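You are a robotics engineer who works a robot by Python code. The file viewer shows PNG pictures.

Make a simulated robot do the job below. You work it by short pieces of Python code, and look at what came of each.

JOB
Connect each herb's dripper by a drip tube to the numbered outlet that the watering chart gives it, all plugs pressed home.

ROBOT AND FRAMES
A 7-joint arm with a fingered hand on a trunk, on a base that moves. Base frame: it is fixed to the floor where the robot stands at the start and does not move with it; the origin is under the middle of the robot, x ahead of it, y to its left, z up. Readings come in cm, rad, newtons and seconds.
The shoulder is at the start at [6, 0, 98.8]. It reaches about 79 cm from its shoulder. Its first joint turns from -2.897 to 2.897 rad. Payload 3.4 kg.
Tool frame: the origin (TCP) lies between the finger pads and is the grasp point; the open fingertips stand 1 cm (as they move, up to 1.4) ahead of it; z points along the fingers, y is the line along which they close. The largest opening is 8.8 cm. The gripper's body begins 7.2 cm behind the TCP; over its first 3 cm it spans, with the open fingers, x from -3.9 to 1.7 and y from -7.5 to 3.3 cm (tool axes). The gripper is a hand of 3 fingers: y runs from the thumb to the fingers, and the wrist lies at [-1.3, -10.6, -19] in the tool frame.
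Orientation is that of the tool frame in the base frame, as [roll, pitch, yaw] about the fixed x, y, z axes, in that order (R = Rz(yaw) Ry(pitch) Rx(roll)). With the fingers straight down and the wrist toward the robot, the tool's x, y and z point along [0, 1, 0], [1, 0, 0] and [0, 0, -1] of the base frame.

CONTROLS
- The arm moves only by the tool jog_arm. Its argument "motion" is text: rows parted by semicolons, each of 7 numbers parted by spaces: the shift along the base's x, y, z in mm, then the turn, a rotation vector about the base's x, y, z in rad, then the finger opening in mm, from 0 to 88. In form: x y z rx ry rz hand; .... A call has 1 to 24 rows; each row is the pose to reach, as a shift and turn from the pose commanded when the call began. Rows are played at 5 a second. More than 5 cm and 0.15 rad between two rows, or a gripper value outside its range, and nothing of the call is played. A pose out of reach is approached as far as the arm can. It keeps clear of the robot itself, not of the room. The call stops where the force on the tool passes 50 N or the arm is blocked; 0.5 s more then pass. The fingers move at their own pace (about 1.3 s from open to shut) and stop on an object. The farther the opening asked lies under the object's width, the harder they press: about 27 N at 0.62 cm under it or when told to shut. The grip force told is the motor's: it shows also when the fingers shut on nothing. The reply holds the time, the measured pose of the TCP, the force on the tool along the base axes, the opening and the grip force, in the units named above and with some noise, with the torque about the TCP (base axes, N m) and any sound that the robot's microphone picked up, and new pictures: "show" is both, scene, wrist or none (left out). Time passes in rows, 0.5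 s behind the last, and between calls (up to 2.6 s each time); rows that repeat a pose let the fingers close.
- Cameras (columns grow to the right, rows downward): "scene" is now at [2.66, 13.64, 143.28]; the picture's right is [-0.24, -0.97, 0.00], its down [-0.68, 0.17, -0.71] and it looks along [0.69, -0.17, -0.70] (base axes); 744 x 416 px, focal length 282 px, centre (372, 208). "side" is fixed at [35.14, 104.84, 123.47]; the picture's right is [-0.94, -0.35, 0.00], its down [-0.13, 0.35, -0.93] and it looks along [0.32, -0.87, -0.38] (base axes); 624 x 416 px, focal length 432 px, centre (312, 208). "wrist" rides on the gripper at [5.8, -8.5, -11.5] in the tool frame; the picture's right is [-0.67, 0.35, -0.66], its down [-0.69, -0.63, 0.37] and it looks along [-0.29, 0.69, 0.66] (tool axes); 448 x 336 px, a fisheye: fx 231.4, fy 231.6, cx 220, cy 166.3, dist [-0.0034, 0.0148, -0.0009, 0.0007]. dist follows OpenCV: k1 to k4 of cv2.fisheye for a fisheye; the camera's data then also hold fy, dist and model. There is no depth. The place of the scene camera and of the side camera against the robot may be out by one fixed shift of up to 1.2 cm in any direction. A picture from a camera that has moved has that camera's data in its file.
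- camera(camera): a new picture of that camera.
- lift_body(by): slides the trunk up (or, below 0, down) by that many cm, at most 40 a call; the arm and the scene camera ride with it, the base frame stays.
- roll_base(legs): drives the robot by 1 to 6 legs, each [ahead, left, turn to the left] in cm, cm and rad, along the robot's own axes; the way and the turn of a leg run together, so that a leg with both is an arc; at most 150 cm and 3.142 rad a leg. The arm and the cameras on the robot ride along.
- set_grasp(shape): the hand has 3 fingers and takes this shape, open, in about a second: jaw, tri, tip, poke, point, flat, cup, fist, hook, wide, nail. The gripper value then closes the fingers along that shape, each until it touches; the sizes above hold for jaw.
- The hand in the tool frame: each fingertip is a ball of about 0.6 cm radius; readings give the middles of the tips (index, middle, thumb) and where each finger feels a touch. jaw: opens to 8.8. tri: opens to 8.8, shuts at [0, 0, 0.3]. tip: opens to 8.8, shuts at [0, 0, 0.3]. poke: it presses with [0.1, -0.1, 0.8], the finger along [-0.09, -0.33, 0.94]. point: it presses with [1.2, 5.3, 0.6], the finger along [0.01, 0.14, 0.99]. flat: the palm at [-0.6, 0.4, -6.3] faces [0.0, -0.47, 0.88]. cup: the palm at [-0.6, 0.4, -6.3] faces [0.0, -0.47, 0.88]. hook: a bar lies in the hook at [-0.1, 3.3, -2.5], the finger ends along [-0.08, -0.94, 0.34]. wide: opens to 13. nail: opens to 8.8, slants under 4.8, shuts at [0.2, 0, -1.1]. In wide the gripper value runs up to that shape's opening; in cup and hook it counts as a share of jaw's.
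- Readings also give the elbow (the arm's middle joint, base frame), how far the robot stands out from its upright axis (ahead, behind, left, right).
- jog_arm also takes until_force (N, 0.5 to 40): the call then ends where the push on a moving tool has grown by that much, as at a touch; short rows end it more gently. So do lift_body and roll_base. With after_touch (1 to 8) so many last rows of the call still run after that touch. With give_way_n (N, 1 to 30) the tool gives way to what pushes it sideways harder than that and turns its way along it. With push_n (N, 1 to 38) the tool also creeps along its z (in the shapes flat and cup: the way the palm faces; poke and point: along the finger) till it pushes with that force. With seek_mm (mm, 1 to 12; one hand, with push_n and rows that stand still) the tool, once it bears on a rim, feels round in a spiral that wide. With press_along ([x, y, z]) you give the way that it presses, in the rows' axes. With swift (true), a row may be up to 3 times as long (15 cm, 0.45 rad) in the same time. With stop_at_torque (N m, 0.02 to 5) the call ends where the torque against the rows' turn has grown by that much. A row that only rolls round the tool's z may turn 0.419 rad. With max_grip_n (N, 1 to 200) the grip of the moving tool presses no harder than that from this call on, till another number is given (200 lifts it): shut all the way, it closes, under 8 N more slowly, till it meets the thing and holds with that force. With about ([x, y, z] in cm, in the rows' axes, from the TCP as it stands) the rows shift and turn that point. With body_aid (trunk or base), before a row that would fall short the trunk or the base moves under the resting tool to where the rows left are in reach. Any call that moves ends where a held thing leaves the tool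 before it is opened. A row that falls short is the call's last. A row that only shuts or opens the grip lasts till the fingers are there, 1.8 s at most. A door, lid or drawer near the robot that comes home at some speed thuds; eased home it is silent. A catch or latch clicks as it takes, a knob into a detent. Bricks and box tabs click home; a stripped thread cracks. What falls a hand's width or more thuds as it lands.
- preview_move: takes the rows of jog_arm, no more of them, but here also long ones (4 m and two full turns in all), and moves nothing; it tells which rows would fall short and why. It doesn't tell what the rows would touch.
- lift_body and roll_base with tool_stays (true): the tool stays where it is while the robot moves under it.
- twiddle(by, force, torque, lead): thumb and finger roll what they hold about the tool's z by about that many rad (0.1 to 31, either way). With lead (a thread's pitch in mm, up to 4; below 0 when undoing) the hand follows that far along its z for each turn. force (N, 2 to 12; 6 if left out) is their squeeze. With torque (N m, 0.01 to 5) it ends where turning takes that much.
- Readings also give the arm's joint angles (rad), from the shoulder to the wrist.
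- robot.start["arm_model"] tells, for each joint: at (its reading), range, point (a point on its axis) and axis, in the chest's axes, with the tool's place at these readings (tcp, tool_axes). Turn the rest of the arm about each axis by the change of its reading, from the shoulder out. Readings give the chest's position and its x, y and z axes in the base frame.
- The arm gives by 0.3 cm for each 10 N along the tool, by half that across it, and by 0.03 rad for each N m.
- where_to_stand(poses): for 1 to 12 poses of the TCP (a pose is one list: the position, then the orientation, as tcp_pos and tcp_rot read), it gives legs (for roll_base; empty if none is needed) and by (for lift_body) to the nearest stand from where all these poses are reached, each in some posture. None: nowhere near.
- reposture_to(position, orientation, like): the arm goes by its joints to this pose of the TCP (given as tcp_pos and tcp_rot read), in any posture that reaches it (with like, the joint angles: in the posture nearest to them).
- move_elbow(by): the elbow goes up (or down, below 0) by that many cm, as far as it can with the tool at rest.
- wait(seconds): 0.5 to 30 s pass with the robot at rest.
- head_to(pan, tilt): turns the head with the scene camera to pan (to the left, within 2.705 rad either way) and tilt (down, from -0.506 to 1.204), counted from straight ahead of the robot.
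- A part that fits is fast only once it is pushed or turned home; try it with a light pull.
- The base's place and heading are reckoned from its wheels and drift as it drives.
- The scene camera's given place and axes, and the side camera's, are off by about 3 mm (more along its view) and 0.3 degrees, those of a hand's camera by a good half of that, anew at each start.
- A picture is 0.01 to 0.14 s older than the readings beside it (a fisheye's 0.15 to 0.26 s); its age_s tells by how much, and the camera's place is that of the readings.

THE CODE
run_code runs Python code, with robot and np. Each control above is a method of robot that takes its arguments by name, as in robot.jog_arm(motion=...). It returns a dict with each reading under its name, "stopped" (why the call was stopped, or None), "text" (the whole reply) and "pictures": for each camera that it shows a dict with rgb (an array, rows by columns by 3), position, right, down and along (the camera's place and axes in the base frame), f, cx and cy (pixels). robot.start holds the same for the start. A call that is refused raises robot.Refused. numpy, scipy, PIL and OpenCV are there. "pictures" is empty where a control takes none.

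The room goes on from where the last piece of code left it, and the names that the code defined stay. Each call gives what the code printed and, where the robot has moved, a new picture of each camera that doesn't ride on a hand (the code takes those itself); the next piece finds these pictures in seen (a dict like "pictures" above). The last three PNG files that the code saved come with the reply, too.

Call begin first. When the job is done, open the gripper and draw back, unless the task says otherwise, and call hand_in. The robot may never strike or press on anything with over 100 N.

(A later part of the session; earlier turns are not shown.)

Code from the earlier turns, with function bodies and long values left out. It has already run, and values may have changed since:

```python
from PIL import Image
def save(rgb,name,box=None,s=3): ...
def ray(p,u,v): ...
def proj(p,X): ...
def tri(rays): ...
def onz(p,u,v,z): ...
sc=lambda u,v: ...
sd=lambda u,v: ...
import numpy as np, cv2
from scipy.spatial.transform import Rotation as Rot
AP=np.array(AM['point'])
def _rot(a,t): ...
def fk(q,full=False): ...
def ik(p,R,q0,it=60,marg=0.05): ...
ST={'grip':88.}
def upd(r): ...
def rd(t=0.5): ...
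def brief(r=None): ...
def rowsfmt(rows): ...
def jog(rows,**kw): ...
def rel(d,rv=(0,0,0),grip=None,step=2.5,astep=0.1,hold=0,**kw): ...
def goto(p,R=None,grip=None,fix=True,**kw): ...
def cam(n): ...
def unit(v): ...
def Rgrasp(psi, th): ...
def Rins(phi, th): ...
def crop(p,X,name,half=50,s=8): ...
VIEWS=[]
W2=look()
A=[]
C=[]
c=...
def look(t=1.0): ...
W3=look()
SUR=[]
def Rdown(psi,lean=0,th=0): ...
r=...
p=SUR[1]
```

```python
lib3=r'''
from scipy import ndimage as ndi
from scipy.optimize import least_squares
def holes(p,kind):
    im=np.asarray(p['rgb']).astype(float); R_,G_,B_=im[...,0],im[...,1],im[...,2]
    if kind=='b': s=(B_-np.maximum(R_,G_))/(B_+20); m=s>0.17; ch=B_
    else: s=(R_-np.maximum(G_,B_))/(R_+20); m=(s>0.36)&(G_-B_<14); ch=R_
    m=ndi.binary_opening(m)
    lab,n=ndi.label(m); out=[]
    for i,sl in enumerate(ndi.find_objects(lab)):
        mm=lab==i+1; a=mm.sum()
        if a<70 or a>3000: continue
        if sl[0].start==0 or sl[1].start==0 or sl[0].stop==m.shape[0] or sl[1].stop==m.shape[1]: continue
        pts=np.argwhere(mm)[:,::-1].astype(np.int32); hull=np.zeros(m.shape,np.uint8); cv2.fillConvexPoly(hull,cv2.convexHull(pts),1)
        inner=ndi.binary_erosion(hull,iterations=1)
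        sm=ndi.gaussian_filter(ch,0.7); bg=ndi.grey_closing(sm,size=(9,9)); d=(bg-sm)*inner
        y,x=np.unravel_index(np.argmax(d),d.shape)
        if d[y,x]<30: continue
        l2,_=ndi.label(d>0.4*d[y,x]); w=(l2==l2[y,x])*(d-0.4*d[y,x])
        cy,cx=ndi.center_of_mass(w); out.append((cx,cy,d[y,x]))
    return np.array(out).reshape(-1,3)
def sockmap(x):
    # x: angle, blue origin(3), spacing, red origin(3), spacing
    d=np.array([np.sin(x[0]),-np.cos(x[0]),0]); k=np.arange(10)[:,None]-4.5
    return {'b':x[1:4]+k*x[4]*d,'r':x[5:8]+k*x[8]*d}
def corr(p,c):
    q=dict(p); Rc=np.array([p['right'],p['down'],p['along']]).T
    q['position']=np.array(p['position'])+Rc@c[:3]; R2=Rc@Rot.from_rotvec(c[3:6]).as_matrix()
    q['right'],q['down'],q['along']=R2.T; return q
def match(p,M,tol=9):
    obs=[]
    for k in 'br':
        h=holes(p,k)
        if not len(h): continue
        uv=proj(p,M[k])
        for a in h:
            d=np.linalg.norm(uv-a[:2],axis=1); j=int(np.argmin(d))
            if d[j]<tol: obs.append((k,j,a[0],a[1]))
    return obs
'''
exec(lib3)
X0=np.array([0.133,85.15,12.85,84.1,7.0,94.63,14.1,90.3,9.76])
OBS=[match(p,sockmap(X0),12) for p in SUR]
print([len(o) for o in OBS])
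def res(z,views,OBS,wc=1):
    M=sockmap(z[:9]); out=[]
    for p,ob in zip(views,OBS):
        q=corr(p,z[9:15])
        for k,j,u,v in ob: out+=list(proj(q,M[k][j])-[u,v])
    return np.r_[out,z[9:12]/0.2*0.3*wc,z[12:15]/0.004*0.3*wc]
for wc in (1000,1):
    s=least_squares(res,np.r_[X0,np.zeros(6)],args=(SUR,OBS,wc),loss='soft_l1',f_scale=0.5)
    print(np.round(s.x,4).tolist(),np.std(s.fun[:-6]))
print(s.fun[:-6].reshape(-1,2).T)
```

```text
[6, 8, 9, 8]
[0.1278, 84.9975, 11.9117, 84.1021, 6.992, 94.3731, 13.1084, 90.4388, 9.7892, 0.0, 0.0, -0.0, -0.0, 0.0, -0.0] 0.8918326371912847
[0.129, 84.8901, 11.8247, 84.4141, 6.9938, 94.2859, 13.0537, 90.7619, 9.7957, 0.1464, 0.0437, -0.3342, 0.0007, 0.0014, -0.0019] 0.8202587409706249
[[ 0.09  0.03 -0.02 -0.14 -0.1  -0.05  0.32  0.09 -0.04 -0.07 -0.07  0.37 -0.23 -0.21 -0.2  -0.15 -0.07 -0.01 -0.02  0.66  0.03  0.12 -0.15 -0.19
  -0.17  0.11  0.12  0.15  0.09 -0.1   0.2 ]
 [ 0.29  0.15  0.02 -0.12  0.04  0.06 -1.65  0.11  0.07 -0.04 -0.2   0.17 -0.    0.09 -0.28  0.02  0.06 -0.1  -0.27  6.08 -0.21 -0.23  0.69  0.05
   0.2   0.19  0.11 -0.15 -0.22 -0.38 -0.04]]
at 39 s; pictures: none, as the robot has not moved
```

```python
lib4=r'''
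PD={'rb':0.72,'Lb':3.3,'Lr':0.9,'rr':0.45,'Lt':1.1,'rt':0.25,'re':0.15}
def green(p):
    im=np.asarray(p['rgb']).astype(float)
    return (im[...,1]-np.maximum(im[...,0],im[...,2]))
def gcont(p,thr=14,up=4):
    g=green(p); G=cv2.resize(g.astype(np.float32),None,fx=up,fy=up,interpolation=cv2.INTER_CUBIC)
    cs,_=cv2.findContours((G>thr).astype(np.uint8),cv2.RETR_EXTERNAL,cv2.CHAIN_APPROX_NONE)
    out=[(c[::3,0,:]+0.5)/up-0.5 for c in cs if len(c)>30]
    return np.vstack(out) if out else np.zeros((0,2))
_an=np.linspace(0,2*np.pi,20,endpoint=False)
def plug_polys(p,c,a,D=None):
    # c: centre of the body's front face, a: axis toward the tip
    D=D or PD; a=unit(a); e1=unit(np.cross(a,[0.3,0.2,0.9])); e2=np.cross(a,e1)
    ring=np.cos(_an)[:,None]*e1+np.sin(_an)[:,None]*e2
    B=np.vstack([c+a*s+ring*r for s,r in ((0,D['rb']),(-D['Lb']+D['Lr'],D['rb']),(-D['Lb'],D['rr']))])
    T=np.vstack([c+a*s+ring*r for s,r in ((-0.5,D['rt']),(D['Lt']-0.3,D['rt']),(D['Lt'],D['re']))])
    out=[]
    for X in (B,T):
        uv=proj(p,X); idx=cv2.convexHull(uv.astype(np.float32),returnPoints=False)[:,0]; out.append(uv[idx])
    return out
def sdpoly(P_,pts):
    a=P_; b=np.roll(P_,-1,0); e=b-a; w=pts[:,None,:]-a[None]
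    t=np.clip((w*e).sum(2)/np.maximum((e*e).sum(1),1e-12),0,1); d=np.linalg.norm(w-t[...,None]*e,axis=2).min(1)
    cr=e[None,:,0]*w[...,1]-e[None,:,1]*w[...,0]; ins=(cr>=0).all(1)|(cr<=0).all(1)
    return np.where(ins,-d,d)
def sdplug(p,c,a,pts,D=None):
    B,T=plug_polys(p,c,a,D); return np.minimum(sdpoly(B,pts),sdpoly(T,pts))
def axis(psi,el=0): return np.array([np.cos(psi)*np.cos(el),np.sin(psi)*np.cos(el),np.sin(el)])
def overlay(p,plugs,name=None,half=45,s=7,marks=(),ctr=None):
    uv=proj(p,plugs[0][0]-plugs[0][1]*1.0 if ctr is None else ctr); u0,v0=int(uv[0])-half,int(uv[1])-half
    im=np.array(Image.fromarray(np.asarray(p['rgb'])).crop((u0,v0,u0+2*half,v0+2*half)).resize((2*half*s,2*half*s),Image.BICUBIC))
    f=lambda x:((np.asarray(x)-[u0,v0]+0.5)*s)
    for c,a in plugs:
        for Pq in plug_polys(p,c,a): cv2.polylines(im,[(f(Pq)*16).astype(np.int32)],True,(255,255,0),1,cv2.LINE_AA,4)
    for m in marks: cv2.drawMarker(im,tuple(int(t) for t in f(proj(p,m))),(255,0,255),cv2.MARKER_CROSS,14,1)
    if name: Image.fromarray(im).save(name)
    return im
'''
exec(lib4)
vs=[VIEWS[0],W2,W3]
t1=tri([ray(W2,60+718/6-.5,120+410/6-.5),ray(W3,638/5-.5,100+687/5-.5)]); b1=tri([ray(W2,60+460/6-.5,120+235/6-.5),ray(W3,357/5-.5,100+645/5-.5)])
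t2=tri([ray(W2,60+618/6-.5,120+680/6-.5),ray(W3,624/5-.5,100+974/5-.5)]); b2=tri([ray(W2,60+315/6-.5,120+503/6-.5),ray(W3,335/5-.5,100+980/5-.5)])
print(t1,b1,t2,b2,sep='\n')
init=[]
for t,b in((t1[0],b1[0]),(t2[0],b2[0])):
    a=unit(t-b); init+=list(t-a*1.1)+[np.arctan2(a[1],a[0]),0]
keys=list(PD)
cons=[gcont(p) for p in vs[1:]]
def f(z,sel=None):
    D=dict(zip(keys,z[10:])); out=[]
    for i,p in enumerate(vs[1:]):
        d=np.minimum(*[sdplug(p,z[5*k:5*k+3],axis(*z[5*k+3:5*k+5]),cons[i],D) for k in (0,1)]); out.append(d)
    out=np.concatenate(out); return out if sel is None else out[sel]
z=np.r_[init,[PD[k] for k in keys]]; sel=np.abs(f(z))<6
s2=least_squares(f,z,args=(sel,),loss='soft_l1',f_scale=0.5); print(s2.x,np.std(s2.fun))
z=s2.x; PD.update(dict(zip(keys,z[10:]))); pl=[(z[5*k:5*k+3],axis(*z[5*k+3:5*k+5])) for k in (0,1)]
Image.fromarray(np.hstack([overlay(W2,pl,half=70,s=5),overlay(W3,pl,half=70,s=5)])).save('a.png')
```

```text
(array([ 62.9 , -33.42,  78.61]), [0.05690087191465484, 0.05690087191464874])
(array([ 62.12, -29.38,  78.61]), [0.06364629884977567, 0.06364629884976859])
(array([ 58.95, -34.19,  78.67]), [0.0660620230693657, 0.06606202306936779])
(array([ 58.18, -30.13,  78.65]), [0.05881383431408085, 0.05881383431408271])
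[ 62.72 -32.32  78.5   -1.38  -0.01  58.77 -33.11  78.48  -1.38   0.     0.64   3.01   0.77   0.39   1.07   0.22   0.14] 0.348152974990122
at 39 s; pictures: a.png
```

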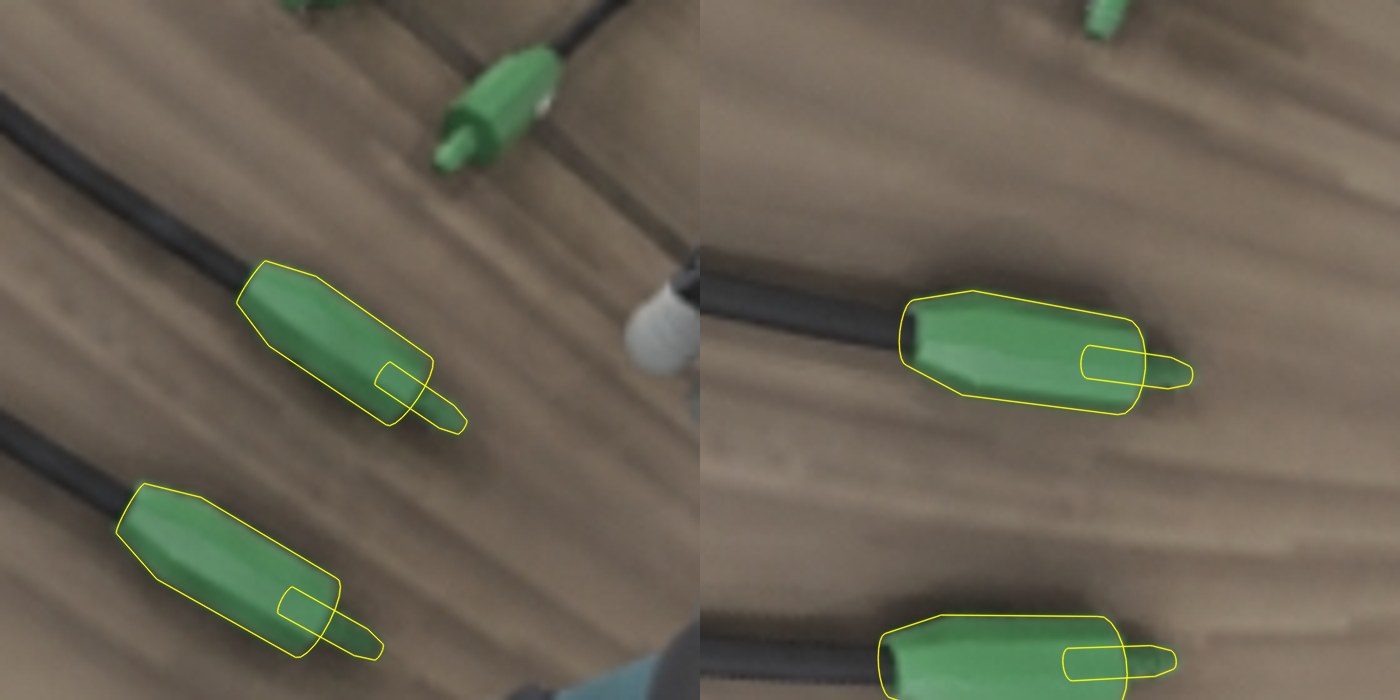

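```python
TA=0.129
U=np.array([np.cos(TA),np.sin(TA),0]); V=np.array([-np.sin(TA),np.cos(TA),0])
def uvz(u,v,z): return U*u+V*v+np.array([0,0,z])
def pv(p,R,n=8):
    d=(np.array(p)-ST['p'])*10; rv=Rot.from_matrix(R@ST['R'].T).as_rotvec()
    return robot.preview_move(motion=rowsfmt([list(d*(i+1)/n)+list(rv*(i+1)/n)+[ST['grip']] for i in range(n)]))['text']
for pos,R in [(uvz(84,8,98),Rins(TA+0.35,0.17)),(uvz(84,0,91),Rins(TA+0.35,0.17)),(uvz(88,-12,97),Rins(TA+0.0,0.5))]:
    print(pv(pos,R))
    r=goto(pos,R,grip=60); SUR.append(look()); print(ST['p'],ST['q'],r['elbow'])
    if len(SUR)==6: SDp=cam('side'); SCp=cam('scene')
save(np.vstack([np.hstack([SUR[4]['rgb'],SUR[5]['rgb']]),np.hstack([SUR[6]['rgb'],SUR[6]['rgb']*0])]),'a.png',None,2)
save(SDp['rgb'],'b.png',(150,0,550,320),3)
```

```text
every row is in reach
fingertips at the last pose, as now bent (base frame): [[84.8, 14.7, 98.3], [84.7, 14.5, 97.0], [80.0, 23.3, 97.9]]
[82.35 18.84 98.03] [ 0.45  0.47  0.89  2.17  0.76 -1.15  0.76] [45.48, 1.88, 120.84]
every row is in reach
fingertips at the last pose, as now bent (base frame): [[85.3, 7.8, 91.3], [85.0, 7.7, 89.9], [81.8, 14.2, 90.8]]
[83.11 10.95 90.8 ] [ 0.55  0.64  0.69  2.23  0.38 -1.22  0.96] [48.41, -1.29, 117.96]
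every row is in reach
fingertips at the last pose, as now bent (base frame): [[89.9, -4.2, 97.3], [89.2, -4.3, 96.1], [88.7, 3.0, 96.9]]
[89.09 -0.86 97.14] [ 0.6   0.46  0.67  1.87  1.19 -0.84  0.2 ] [44.67, -0.54, 120.83]
at 53 s; pictures: scene, side, a.png, b.png
```

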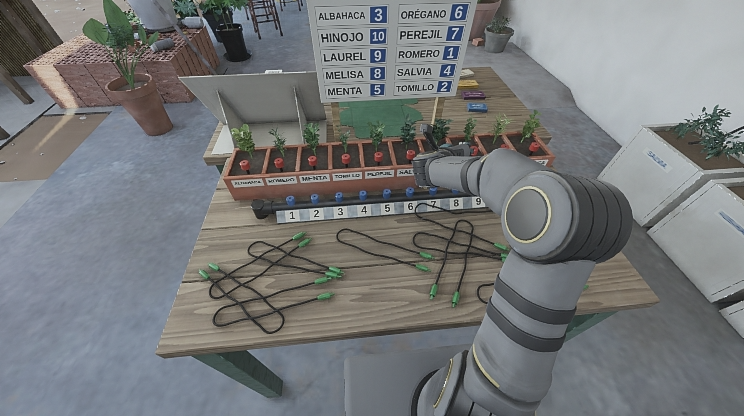

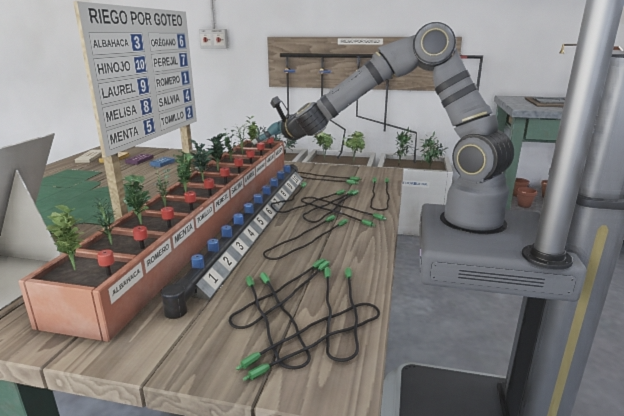

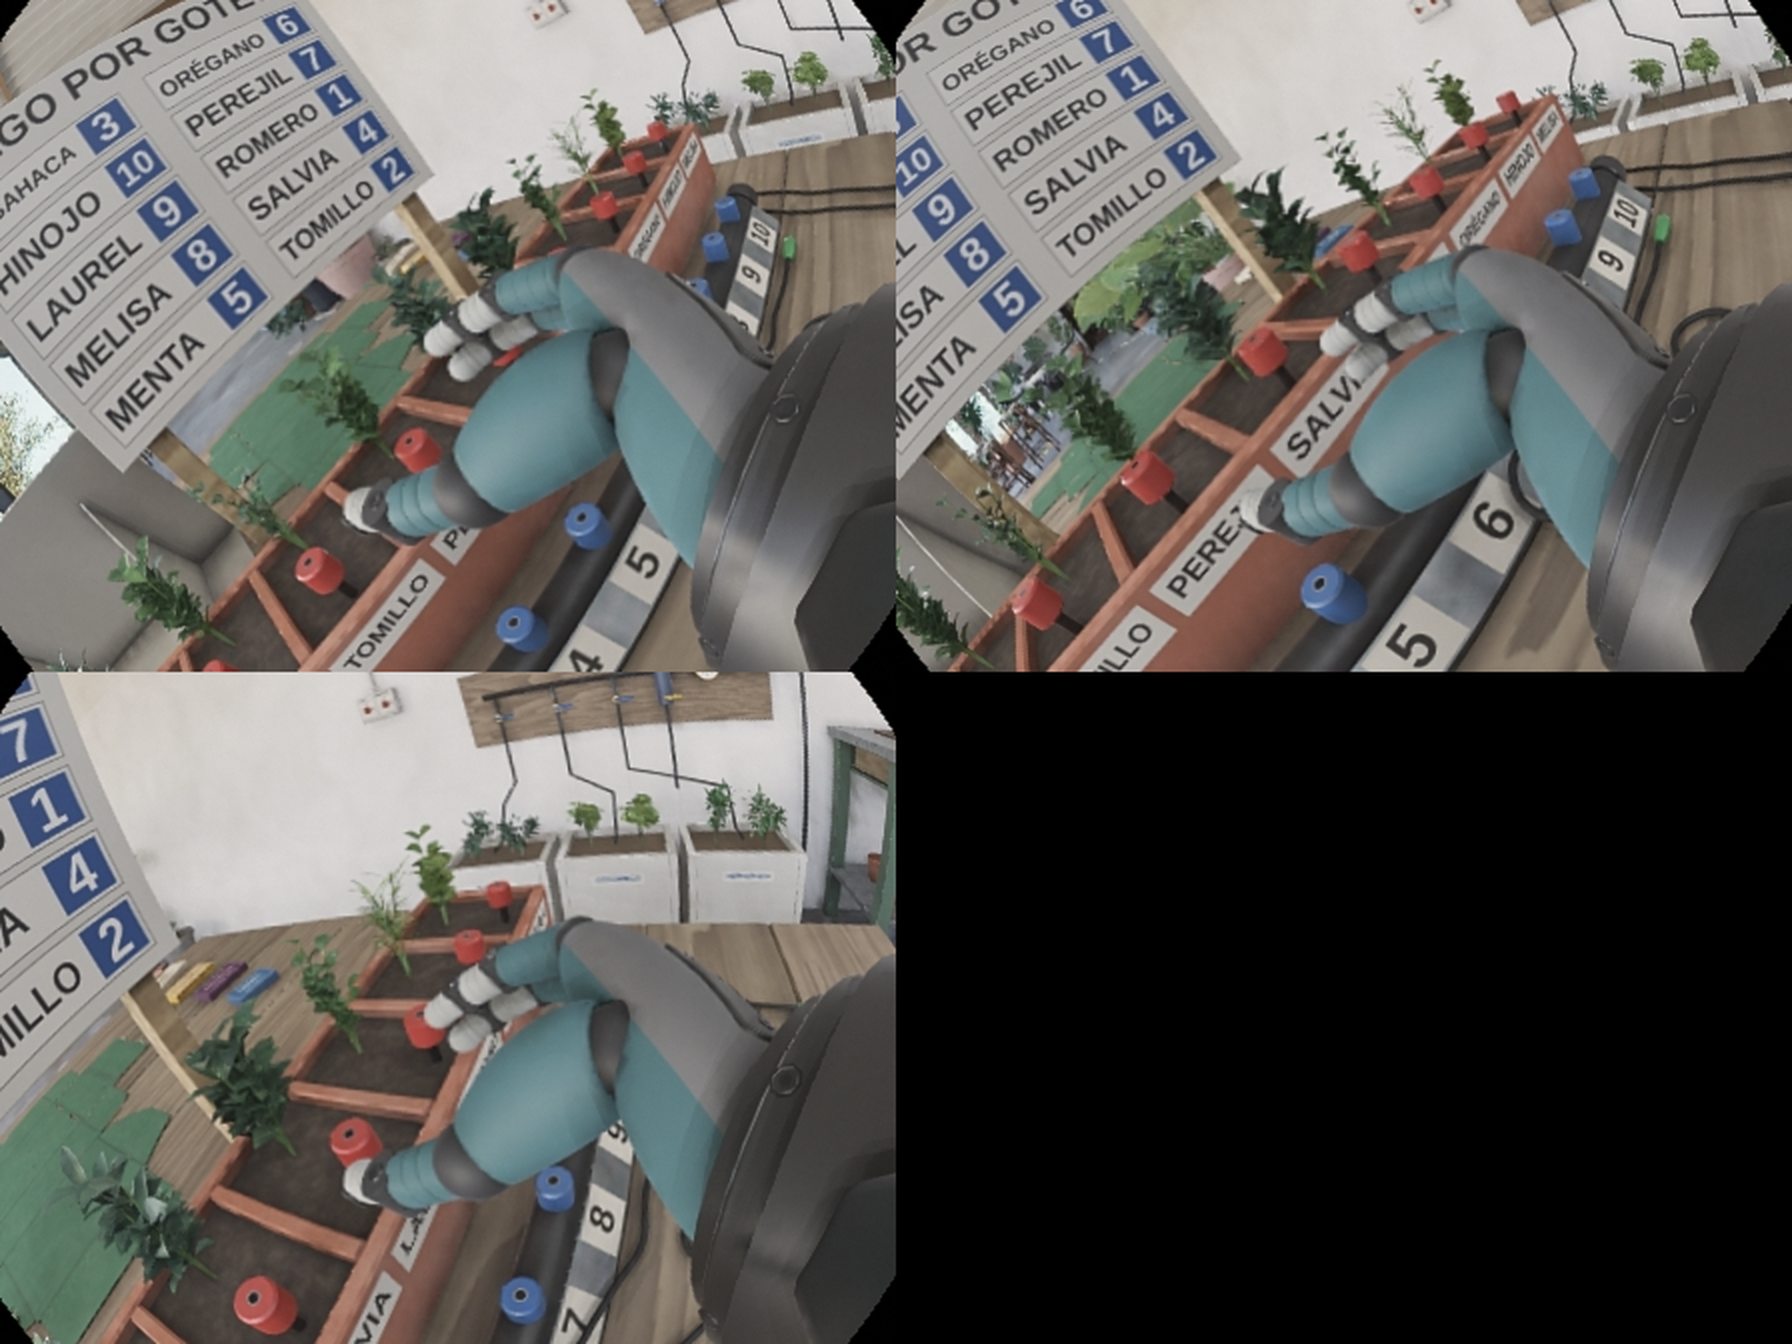

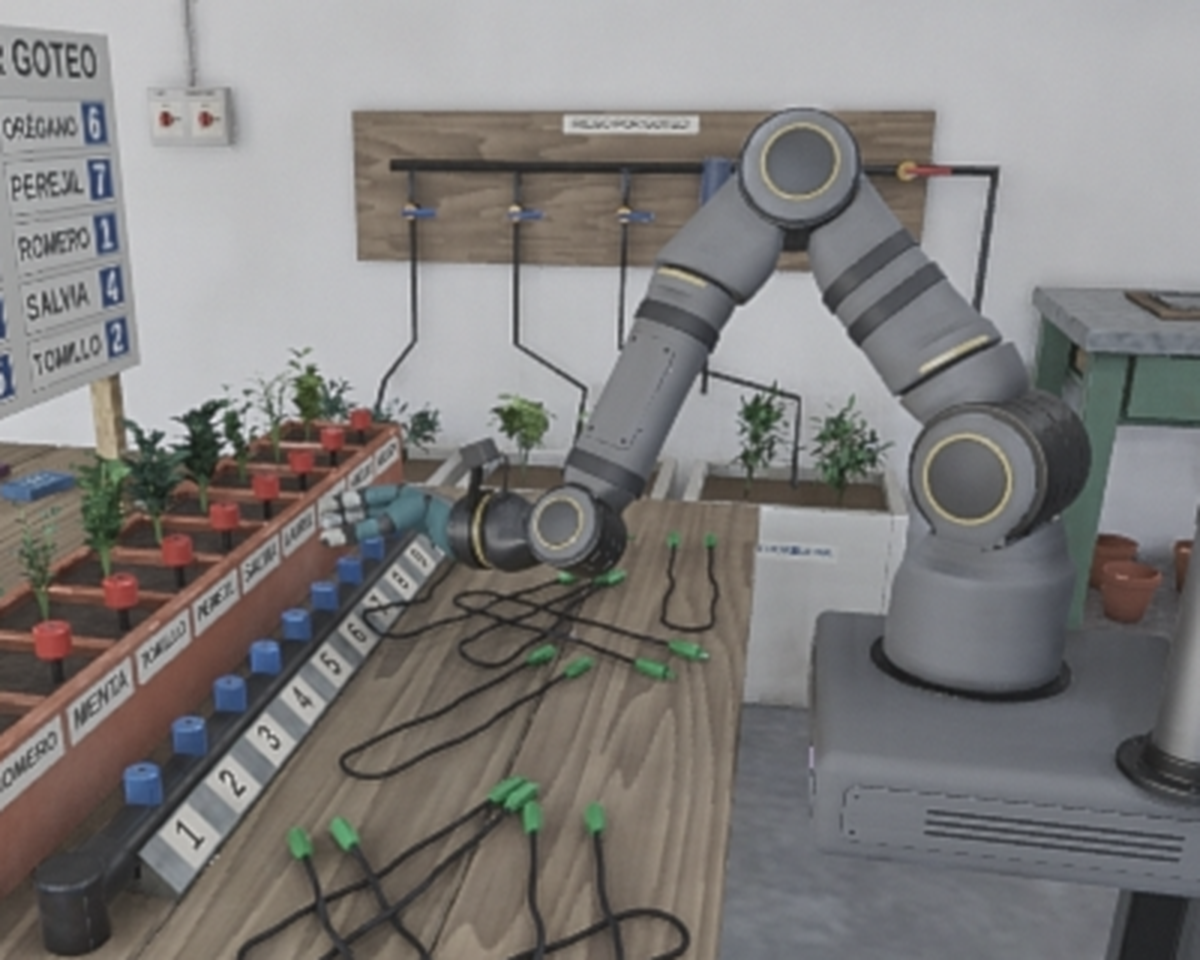

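```python
Z=s.x.copy()
OBS=[match(corr(p,Z[9:15]*0.3),sockmap(Z[:9]),7) for p in SUR]
print([len(o) for o in OBS])
s=least_squares(res,Z,args=(SUR,OBS,1),loss='cauchy',f_scale=0.4)
print(np.round(s.x,4).tolist(),np.median(np.abs(s.fun[:-6])))
i=0
for ob in OBS:
    print([(o[0]+str(o[1]),np.round(s.fun[i+2*k:i+2*k+2],1).tolist()) for k,o in enumerate(ob)]); i+=2*len(ob)
for p in SUR: print((p['position']-p['tp'])@p['tR'],Rot.from_matrix((np.array([p['right'],p['down'],p['along']])@p['tR']).T).as_rotvec()*100)
```

```text
[6, 8, 9, 8, 4, 3, 6]
[0.1286, 84.8525, 11.7947, 84.2639, 6.99, 94.2745, 13.0147, 90.5589, 9.7877, 0.0391, 0.1081, -0.1933, 0.0001, 0.0008, -0.0017] 0.14848947167497784
[('b6', [-0.1, 0.2]), ('b7', [-0.2, 0.1]), ('b8', [-0.1, 0.1]), ('b9', [-0.2, 0.0]), ('r7', [-0.2, 0.1]), ('r8', [-0.1, 0.1])]
[('b4', [0.4, -1.8]), ('b5', [0.2, -0.0]), ('b6', [0.1, -0.1]), ('b7', [0.1, -0.1]), ('b8', [0.1, -0.3]), ('b9', [0.5, 0.1]), ('r6', [-0.1, -0.0]), ('r7', [-0.1, -0.0])]
[('b3', [-0.2, -0.5]), ('b4', [-0.2, -0.2]), ('b5', [-0.1, -0.1]), ('b6', [-0.0, -0.2]), ('b8', [0.0, -0.2]), ('r4', [0.7, 6.1]), ('r5', [0.0, -0.2]), ('r7', [0.1, -0.3]), ('r8', [-0.2, 0.6])]
[('b2', [-0.2, 0.1]), ('b3', [-0.1, 0.3]), ('b4', [0.3, 0.3]), ('b5', [0.3, 0.3]), ('b7', [0.4, 0.0]), ('b8', [0.3, -0.1]), ('r3', [0.1, -0.2]), ('r4', [0.3, 0.1])]
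[('b4', [-0.2, 0.1]), ('b3', [-0.1, 0.4]), ('r4', [-0.4, 0.1]), ('r3', [-0.7, 0.3])]
[('b4', [0.7, -0.6]), ('r5', [0.7, -0.1]), ('r4', [0.7, -0.2])]
[('b7', [-0.1, 0.2]), ('b6', [-0.1, -0.1]), ('r9', [-4.5, -0.7]), ('r7', [0.1, 0.1]), ('r6', [0.0, 0.0]), ('r5', [-0.0, -0.1])]
[  5.8   -8.46 -11.57] [-72.47  82.05 228.43]
[  5.76  -8.63 -11.46] [-72.64  81.71 228.43]
[  5.78  -8.57 -11.45] [-72.52  81.81 228.48]
[  5.86  -8.53 -11.32] [-72.6   81.85 228.36]
[  5.66  -8.43 -11.62] [-72.63  81.87 228.13]
[  5.82  -8.45 -11.54] [-72.44  81.92 228.15]
[  5.64  -8.54 -11.59] [-72.74  81.89 228.14]
at 53 s; pictures: none, as the robot has not moved
```

```python
Z=s.x.copy(); CC=Z[9:15].copy(); MAP=sockmap(Z[:9])
allv=[p for p in VIEWS if 'tips' in p]
CT=np.array([5.8,-8.5,-11.5]); print(np.mean([(p['position']-p['tp'])@p['tR'] for p in allv],0))
CR=Rot.from_matrix([(np.array([p['right'],p['down'],p['along']])@p['tR']).T for p in allv]).mean().as_matrix()
lib5=r'''
def look(t=1.0):
    r=rd(t); p=cam('wrist')
    Rc=Rot.from_matrix(np.array([p['right'],p['down'],p['along']]).T).as_matrix()
    R=Rc@CR.T; tp=np.array(p['position'])-R@CT
    ST['pm']=ST['p']; ST['p']=tp; ST['R']=R
    q=corr(p,CC); q['tp']=tp; q['tR']=R; q['tips']=np.array(r['fingertips']); q['t']=r['time_s']; q['raw']=p
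    ST['w']=q; return q
def toolcam(p):
    q=dict(p); R=p['tR']; q['position']=(p['position']-p['tp'])@R
    for k in ('right','down','along'): q[k]=np.array(p[k])@R
    return q
'''
exec(lib5)
p=look(); tc=toolcam(p)
im=np.array(Image.fromarray(p['rgb']).crop((150,120,290,290)).resize((140*7,170*7),Image.BICUBIC))
for t in p['tips']:
    uv=proj(tc,t); rad=0.6/np.linalg.norm(t-tc['position'])*231.4
    cv2.circle(im,tuple(((uv-[150,120]+.5)*7).astype(int)),int(rad*7),(255,255,0),1)
Image.fromarray(im).save('a.png')
vs=[None,corr(W2,CC),corr(W3,CC)]
sel=np.abs(f(z))<6
s2=least_squares(f,z,args=(sel,),loss='soft_l1',f_scale=0.5); print(s2.x,np.std(s2.fun)); z=s2.x; PD.update(dict(zip(keys,z[10:])))
```

```text
[  5.76  -8.52 -11.5 ]
[ 62.55 -32.35  78.57  -1.38  -0.01  58.59 -33.14  78.56  -1.38   0.     0.64   2.96   0.72   0.42   1.06   0.22   0.13] 0.3305072448122912
at 54 s; pictures: scene, side, a.png
```

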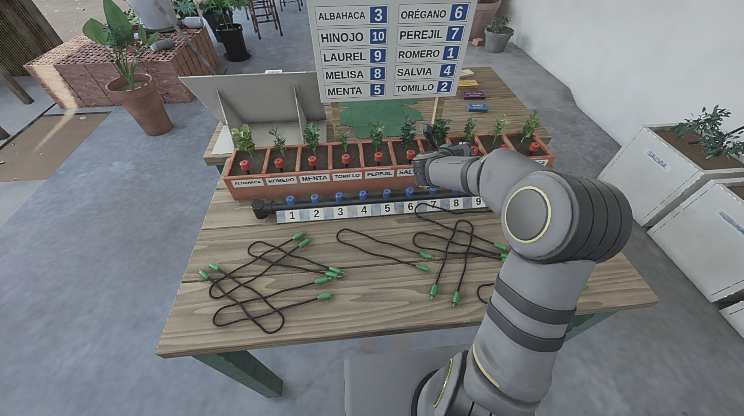

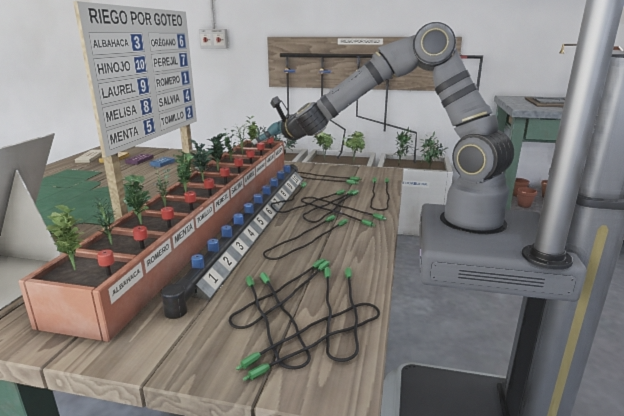

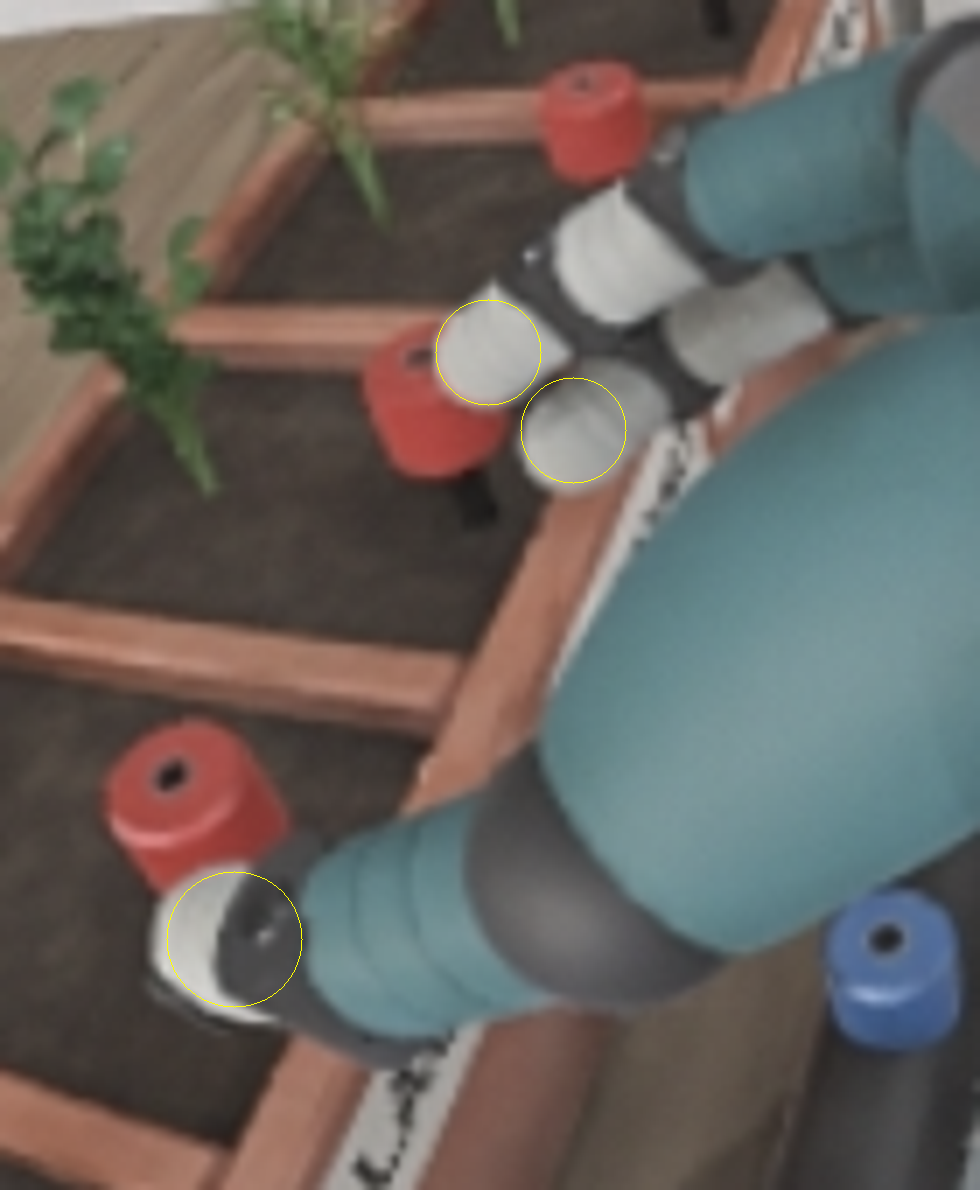

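```python
lib6=r'''
ZP=78.57
def fitplug(p,m0,psi0,free=False,others=(),z0=None,both=False):
    # m0: middle of the body (xy); returns front-face centre, axis, rms, n
    cont=gcont(p); z0=ZP if z0 is None else z0
    best=None
    g=green(p)>14; lab,n=ndi.label(g)
    uv=proj(p,np.r_[m0[:2],z0]); ys,xs=np.nonzero(g); k=np.argmin((xs-uv[0])**2+(ys-uv[1])**2)
    blob=ndi.binary_dilation(lab==lab[ys[k],xs[k]],iterations=2)
    ci=np.clip(np.round(cont).astype(int),0,[g.shape[1]-1,g.shape[0]-1]); cont=cont[blob[ci[:,1],ci[:,0]]]
    for psi in ([psi0,psi0+np.pi] if both else [psi0]):
        x=np.r_[np.array(m0[:2])+axis(psi)[:2]*1.5,psi]
        mk=lambda x:(np.r_[x[:2],z0],axis(x[2]))
        for fs in (3,1,0.5):
            s=least_squares(lambda x:sdplug(p,*mk(x),cont),x,loss='cauchy',f_scale=fs); x=s.x
        if best is None or s.cost<best[0]: best=(s.cost,x,s.fun)
    x=best[1]; c,a=np.r_[x[:2],z0],axis(x[2]); fun=best[2]
    if free:
        s=least_squares(lambda x:np.r_[sdplug(p,x[:3],axis(*x[3:]),cont),(x[2]-z0)*3,x[4]*5],np.r_[c,x[2],0],loss='cauchy',f_scale=0.5)
        c,a,fun=s.x[:3],axis(*s.x[3:]),s.fun
    return c,a,float(np.median(np.abs(fun))),float(np.mean(np.abs(fun)<1))
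def psi_of(a): return float(np.arctan2(a[1],a[0]))
'''
exec(lib6)
TH=0.17
psi=-2.05
m=np.array([62.7,5.9,ZP])
R=Rgrasp(psi,TH)
tgt=m+axis(psi)*4+[0,0,5]
r=goto([75,3,98],grip=28); print(pv(tgt+[0,0,6],R))
r=goto(tgt+[0,0,6],R); r=goto(tgt,R); p=look(); brief(); print(p['tips'])
pl=[fitplug(p,m,psi),fitplug(p,[66.4,4.7],psi)]
for q in pl: print(q,psi_of(q[1]))
print(fitplug(p,m,psi,free=True))
overlay(p,[q[:2] for q in pl],'a.png',half=80,s=6)
```

```text
every row is in reach
fingertips at the last pose, as now bent (base frame): [[62.8, 1.8, 89.4], [62.2, 0.6, 89.7], [59.0, 3.3, 89.5]]
SHORT [-0.05 -0.23 -5.19] [ 0.01 -0.    0.  ] time_s: 61.1
tcp_pos: [60.91, 2.58, 88.76]
tcp_rot: [3.139, 0.177, 1.09]
wrist_force: [-0.3, 0.7, 0.6]
moment: [0.02, -0.03, 0.0]
width: 2.74
grip_force: 0.1
shape: jaw
fingertips: [[0.48, 2.04, 0.31], [-0.88, 2.03, 0.29], [0.0, -2.17, 0.34]]
joint angles: [0.113, -0.314, 0.215, 2.562, 2.304, -0.635
{'stopped': None, 'tcp_pos': [60.92, 2.59, 88.77], 'tcp_rot': [3.137, 0.175, 1.09], 'wrist_force': [-0.2, -0.2, -0.1], 'moment': [0.04, -0.04, -0.01], 'width': 2.74, 'grip_force': 0.1, 'joint angles': [0.113, -0.314, 0.215, 2.562, 2.304, -0.635, -1.861]} {'mean force': [-0.18, 0.1, 0.03]}
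[[ 0.48  2.04  0.31]
 [-0.88  2.03  0.29]
 [ 0.   -2.17  0.34]]
(array([62.16,  4.97, 78.57]), array([-0.33, -0.94,  0.  ]), 0.2763225841263102, 1.0) -1.9115588782108317
(array([65.95,  3.64, 78.57]), array([-0.33, -0.94,  0.  ]), 0.11009456613801286, 1.0) -1.9072615603712464
(array([62.3 ,  4.83, 78.1 ]), array([-0.32, -0.95, -0.05]), 0.15681928493907327, 0.9911504424778761)
at 62 s; pictures: scene, side, a.png
```

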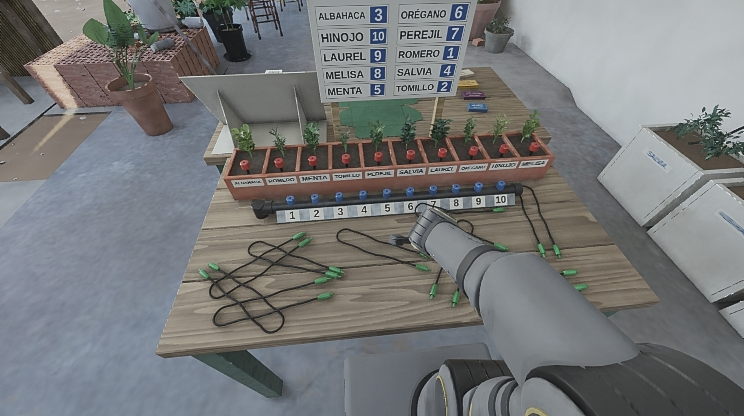

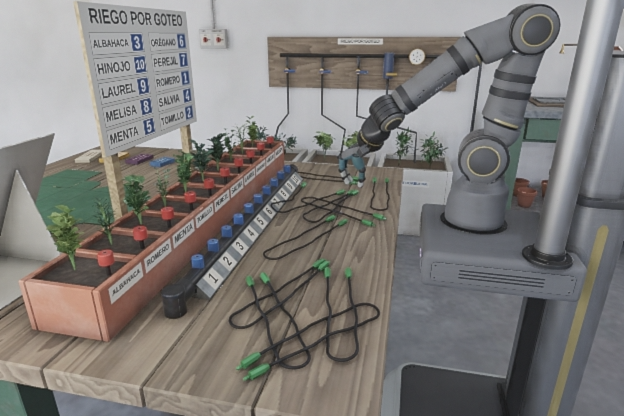

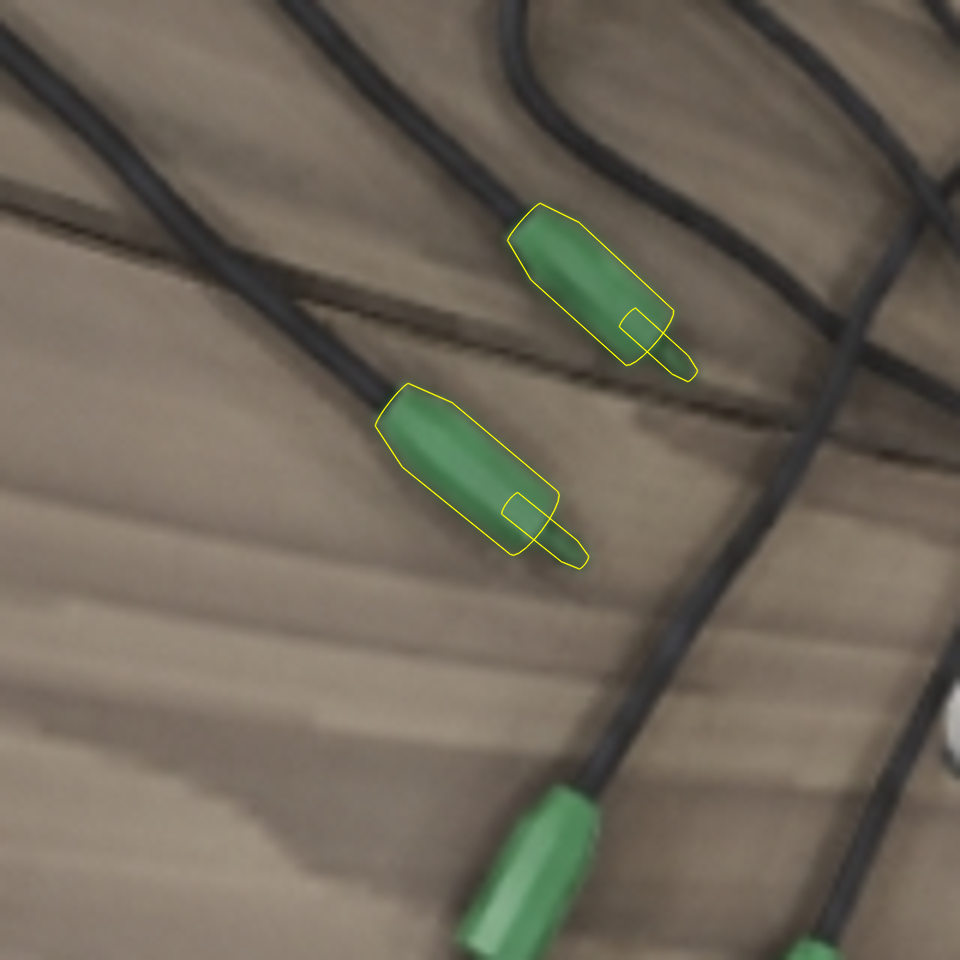

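```python
for q4 in (2.566,2.45,2.3,0.4,0.6):
    _,_,pts,_=fk(np.array([0,0,0,q4,0,0,0]),True); print(q4,np.linalg.norm(pts[5]-pts[1]))
r=upd(robot.lift_body(by=12)); brief(); print(r['chest position'])
WT=np.array([-1.27,-10.59,-18.97])
def shoulder(): return ST['cp']+ST['cR']@AP[1]
def wd(p,R): return float(np.linalg.norm(np.array(p)+R@WT-shoulder()))
c,a=pl[0][:2]; psi=psi_of(a); R=Rgrasp(psi,TH)
for dz in (0,5,10,15): print(dz,wd(c-a*1.75+[0,0,dz+0.3],R))
c,a=pl[1][:2]; psi=psi_of(a); R=Rgrasp(psi,TH)
for dz in (0,5,10,15): print(dz,wd(c-a*1.75+[0,0,dz+0.3],R))
for j in range(10): print(j,wd(MAP['r'][j]+[0,0,2],Rins(TA+0.35,TH)),wd(MAP['b'][j]+[0,0,2],Rins(TA+0.35,TH)))
```

```text
2.566 23.28801393962784
2.45 26.23599548921949
2.3 29.938150253918547
0.4 57.328313018107465
0.6 56.591681930243496
{'stopped': None, 'tcp_pos': [61.02, 2.55, 100.57], 'tcp_rot': [3.14, 0.177, 1.092], 'wrist_force': [0.5, -0.7, -0.1], 'moment': [0.01, 0.01, -0.02], 'width': 2.74, 'grip_force': 0.0, 'joint angles': [0.148, -0.314, 0.246, 2.564, 2.314, -0.625, -1.869]} {}
[25.55, 3.27, 110.69]
0 26.645539074354577
5 24.60809734104112
10 23.47620405707348
15 23.381742003378445
0 29.472909822816234
5 27.644639907350147
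10 26.642068571908126
15 26.558868951321198
0 66.07365102876989 53.311702034538925
1 59.281245556253346 48.89301687438145
2 53.426597158785825 45.129109169916134
3 48.84806022833235 42.19556564373131
4 45.92887095293786 40.27424605937693
5 44.9931759357981 39.51308519263726
6 46.16174898555053 39.97840388713076
7 49.28513724093197 41.62909467448295
8 54.025354521254684 44.33294643495003
9 60.00041336752805 47.91198833198016
at 64 s; pictures: scene, side
```

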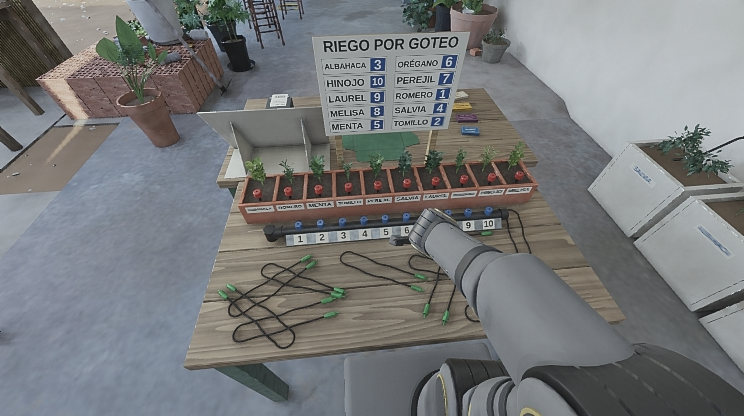

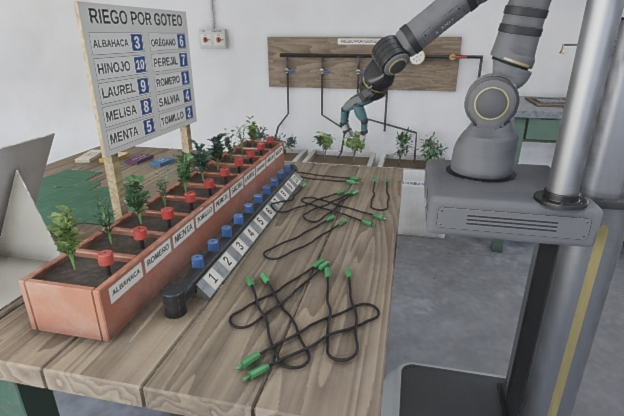

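```python
SG=1.75
def grasp_pose(c,a,th,dz=0.0,sg=None):
    R=Rgrasp(psi_of(a),th); g=c-unit(a)*(SG if sg is None else sg)+[0,0,dz]
    return g-R@np.array([0,-0.06,0.3]),R
c,a=pl[1][:2]
gp,R=grasp_pose(c,a,TH)
r=goto(gp+[2,0,18],R); r=goto(gp+a*2.5+[0,0,4.5],R); p=look()
c,a,e,fr=fitplug(p,c-a*1.5,psi_of(a)); print(c,psi_of(a),e,fr); print(fitplug(p,c-a*1.5,psi_of(a),free=True))
overlay(p,[(c,a)],'a.png')
gp,R=grasp_pose(c,a,TH)
r=goto(gp+[0,0,1.5],R); p=look(); print('err',ST['p']-gp)
r=goto(gp+[0,0,0.7],R); p=look(0.5); print('err',ST['p']-gp,ST['f'])
r=jog([[0,0,-1.0*(i+1),0,0,0,28] for i in range(12)],until_force=2); brief()
p=look(); print('err',ST['p']-gp,ST['r']['mean force'],p['tips'])
overlay(p,[(c,a)],'b.png',half=60)
```

```text
[65.82  3.62 78.57] -1.9167341614695244 0.16034108245105796 1.0
(array([65.82,  3.62, 78.58]), array([-0.35, -0.94,  0.02]), 0.15074234030247266, 1.0)
err [ 0.28 -0.34  1.54]
err [-0.04  0.07  0.77] [-0.4 -0.3  0.3]
{'stopped': "stopped in row 6: the force on the tool changed by as much as was asked; the commanded pose now lies on the row's line, as far along as the tool got", 'tcp_pos': [66.46, 5.51, 79.31], 'tcp_rot': [3.141, 0.165, 1.222], 'wrist_force': [-0.1, 0.1, 0.5], 'moment': [0.0, -0.03, 0.0], 'width': 2.77, 'grip_force': 0.1, 'joint angles': [0.112, 0.714, 0.232, 2.323, 0.976, -0.702, -0.567]} {"joints allow a turn about the tool's z of": [5.411, -4.363], 'stopped in row 6': "the force on the tool changed by as much as was asked; the commanded pose now lies on the row's line, as far along as the tool got"}
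err [-0.02  0.09  0.31] [0.12, -0.11, 0.18] [[ 0.48  2.04  0.31]
 [-0.88  2.03  0.29]
 [ 0.   -2.17  0.34]]
at 75 s; pictures: scene, side, a.png, b.png
```

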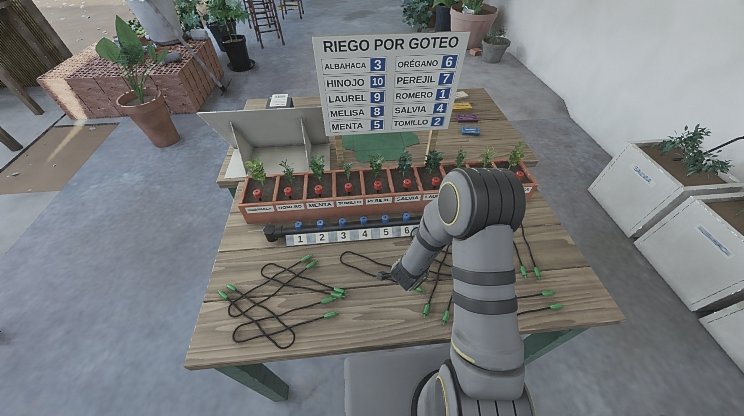

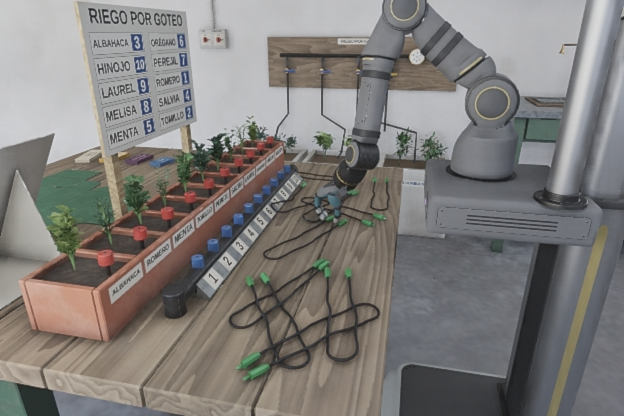

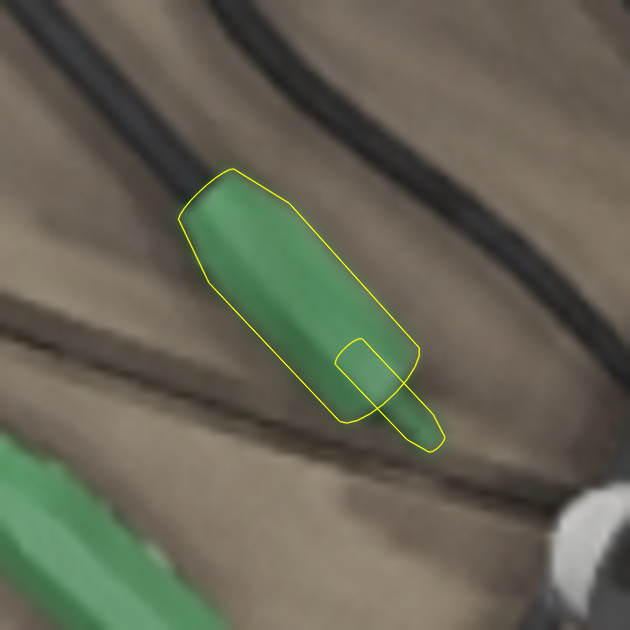

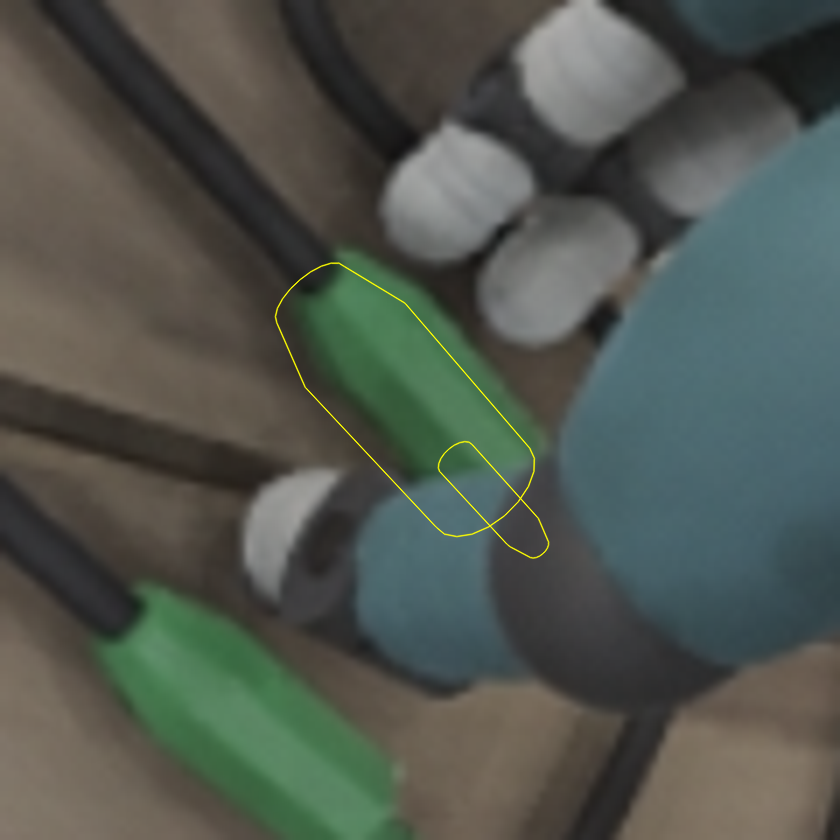

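```python
print(pl[0]); print(fitplug(p,pl[0][0]-pl[0][1]*1.5,-1.91)); print(fitplug(p,pl[0][0]-pl[0][1]*1.5,-1.91,free=True))
print(fitplug(p,c-a*1.5,-1.91))
print(ST['p'],ST['pm'])
pf,Rf=fk(ST['q']); print(ST['cp']+ST['cR']@pf)
print(match(p,MAP,12),[proj(p,MAP[k][j]) for k,j,_,_ in match(p,MAP,12)])
save(p['rgb'],'a.png',None,3)
```

```text
(array([62.16,  4.97, 78.57]), array([-0.33, -0.94,  0.  ]), 0.2763225841263102, 1.0)
(array([62.23,  4.77, 78.57]), array([-0.34, -0.94,  0.  ]), 0.2552862523017786, 0.9285714285714286)
(array([62.26,  4.54, 78.32]), array([-0.35, -0.93,  0.04]), 0.14329753631271647, 0.9358974358974359)
(array([66.05,  3.42, 78.57]), array([-0.35, -0.94,  0.  ]), 0.27109050440534277, 0.75)
[66.47  5.38 79.18] [66.5   5.52 79.19]
[66.5   5.36 79.28]
[('r', 6, np.float64(323.2366258156575), np.float64(28.869247015922074)), ('r', 7, np.float64(342.75649310289214), np.float64(69.02199625546197))] [array([328.42,  23.7 ]), array([347.43,  65.37])]
at 75 s; pictures: a.png
```

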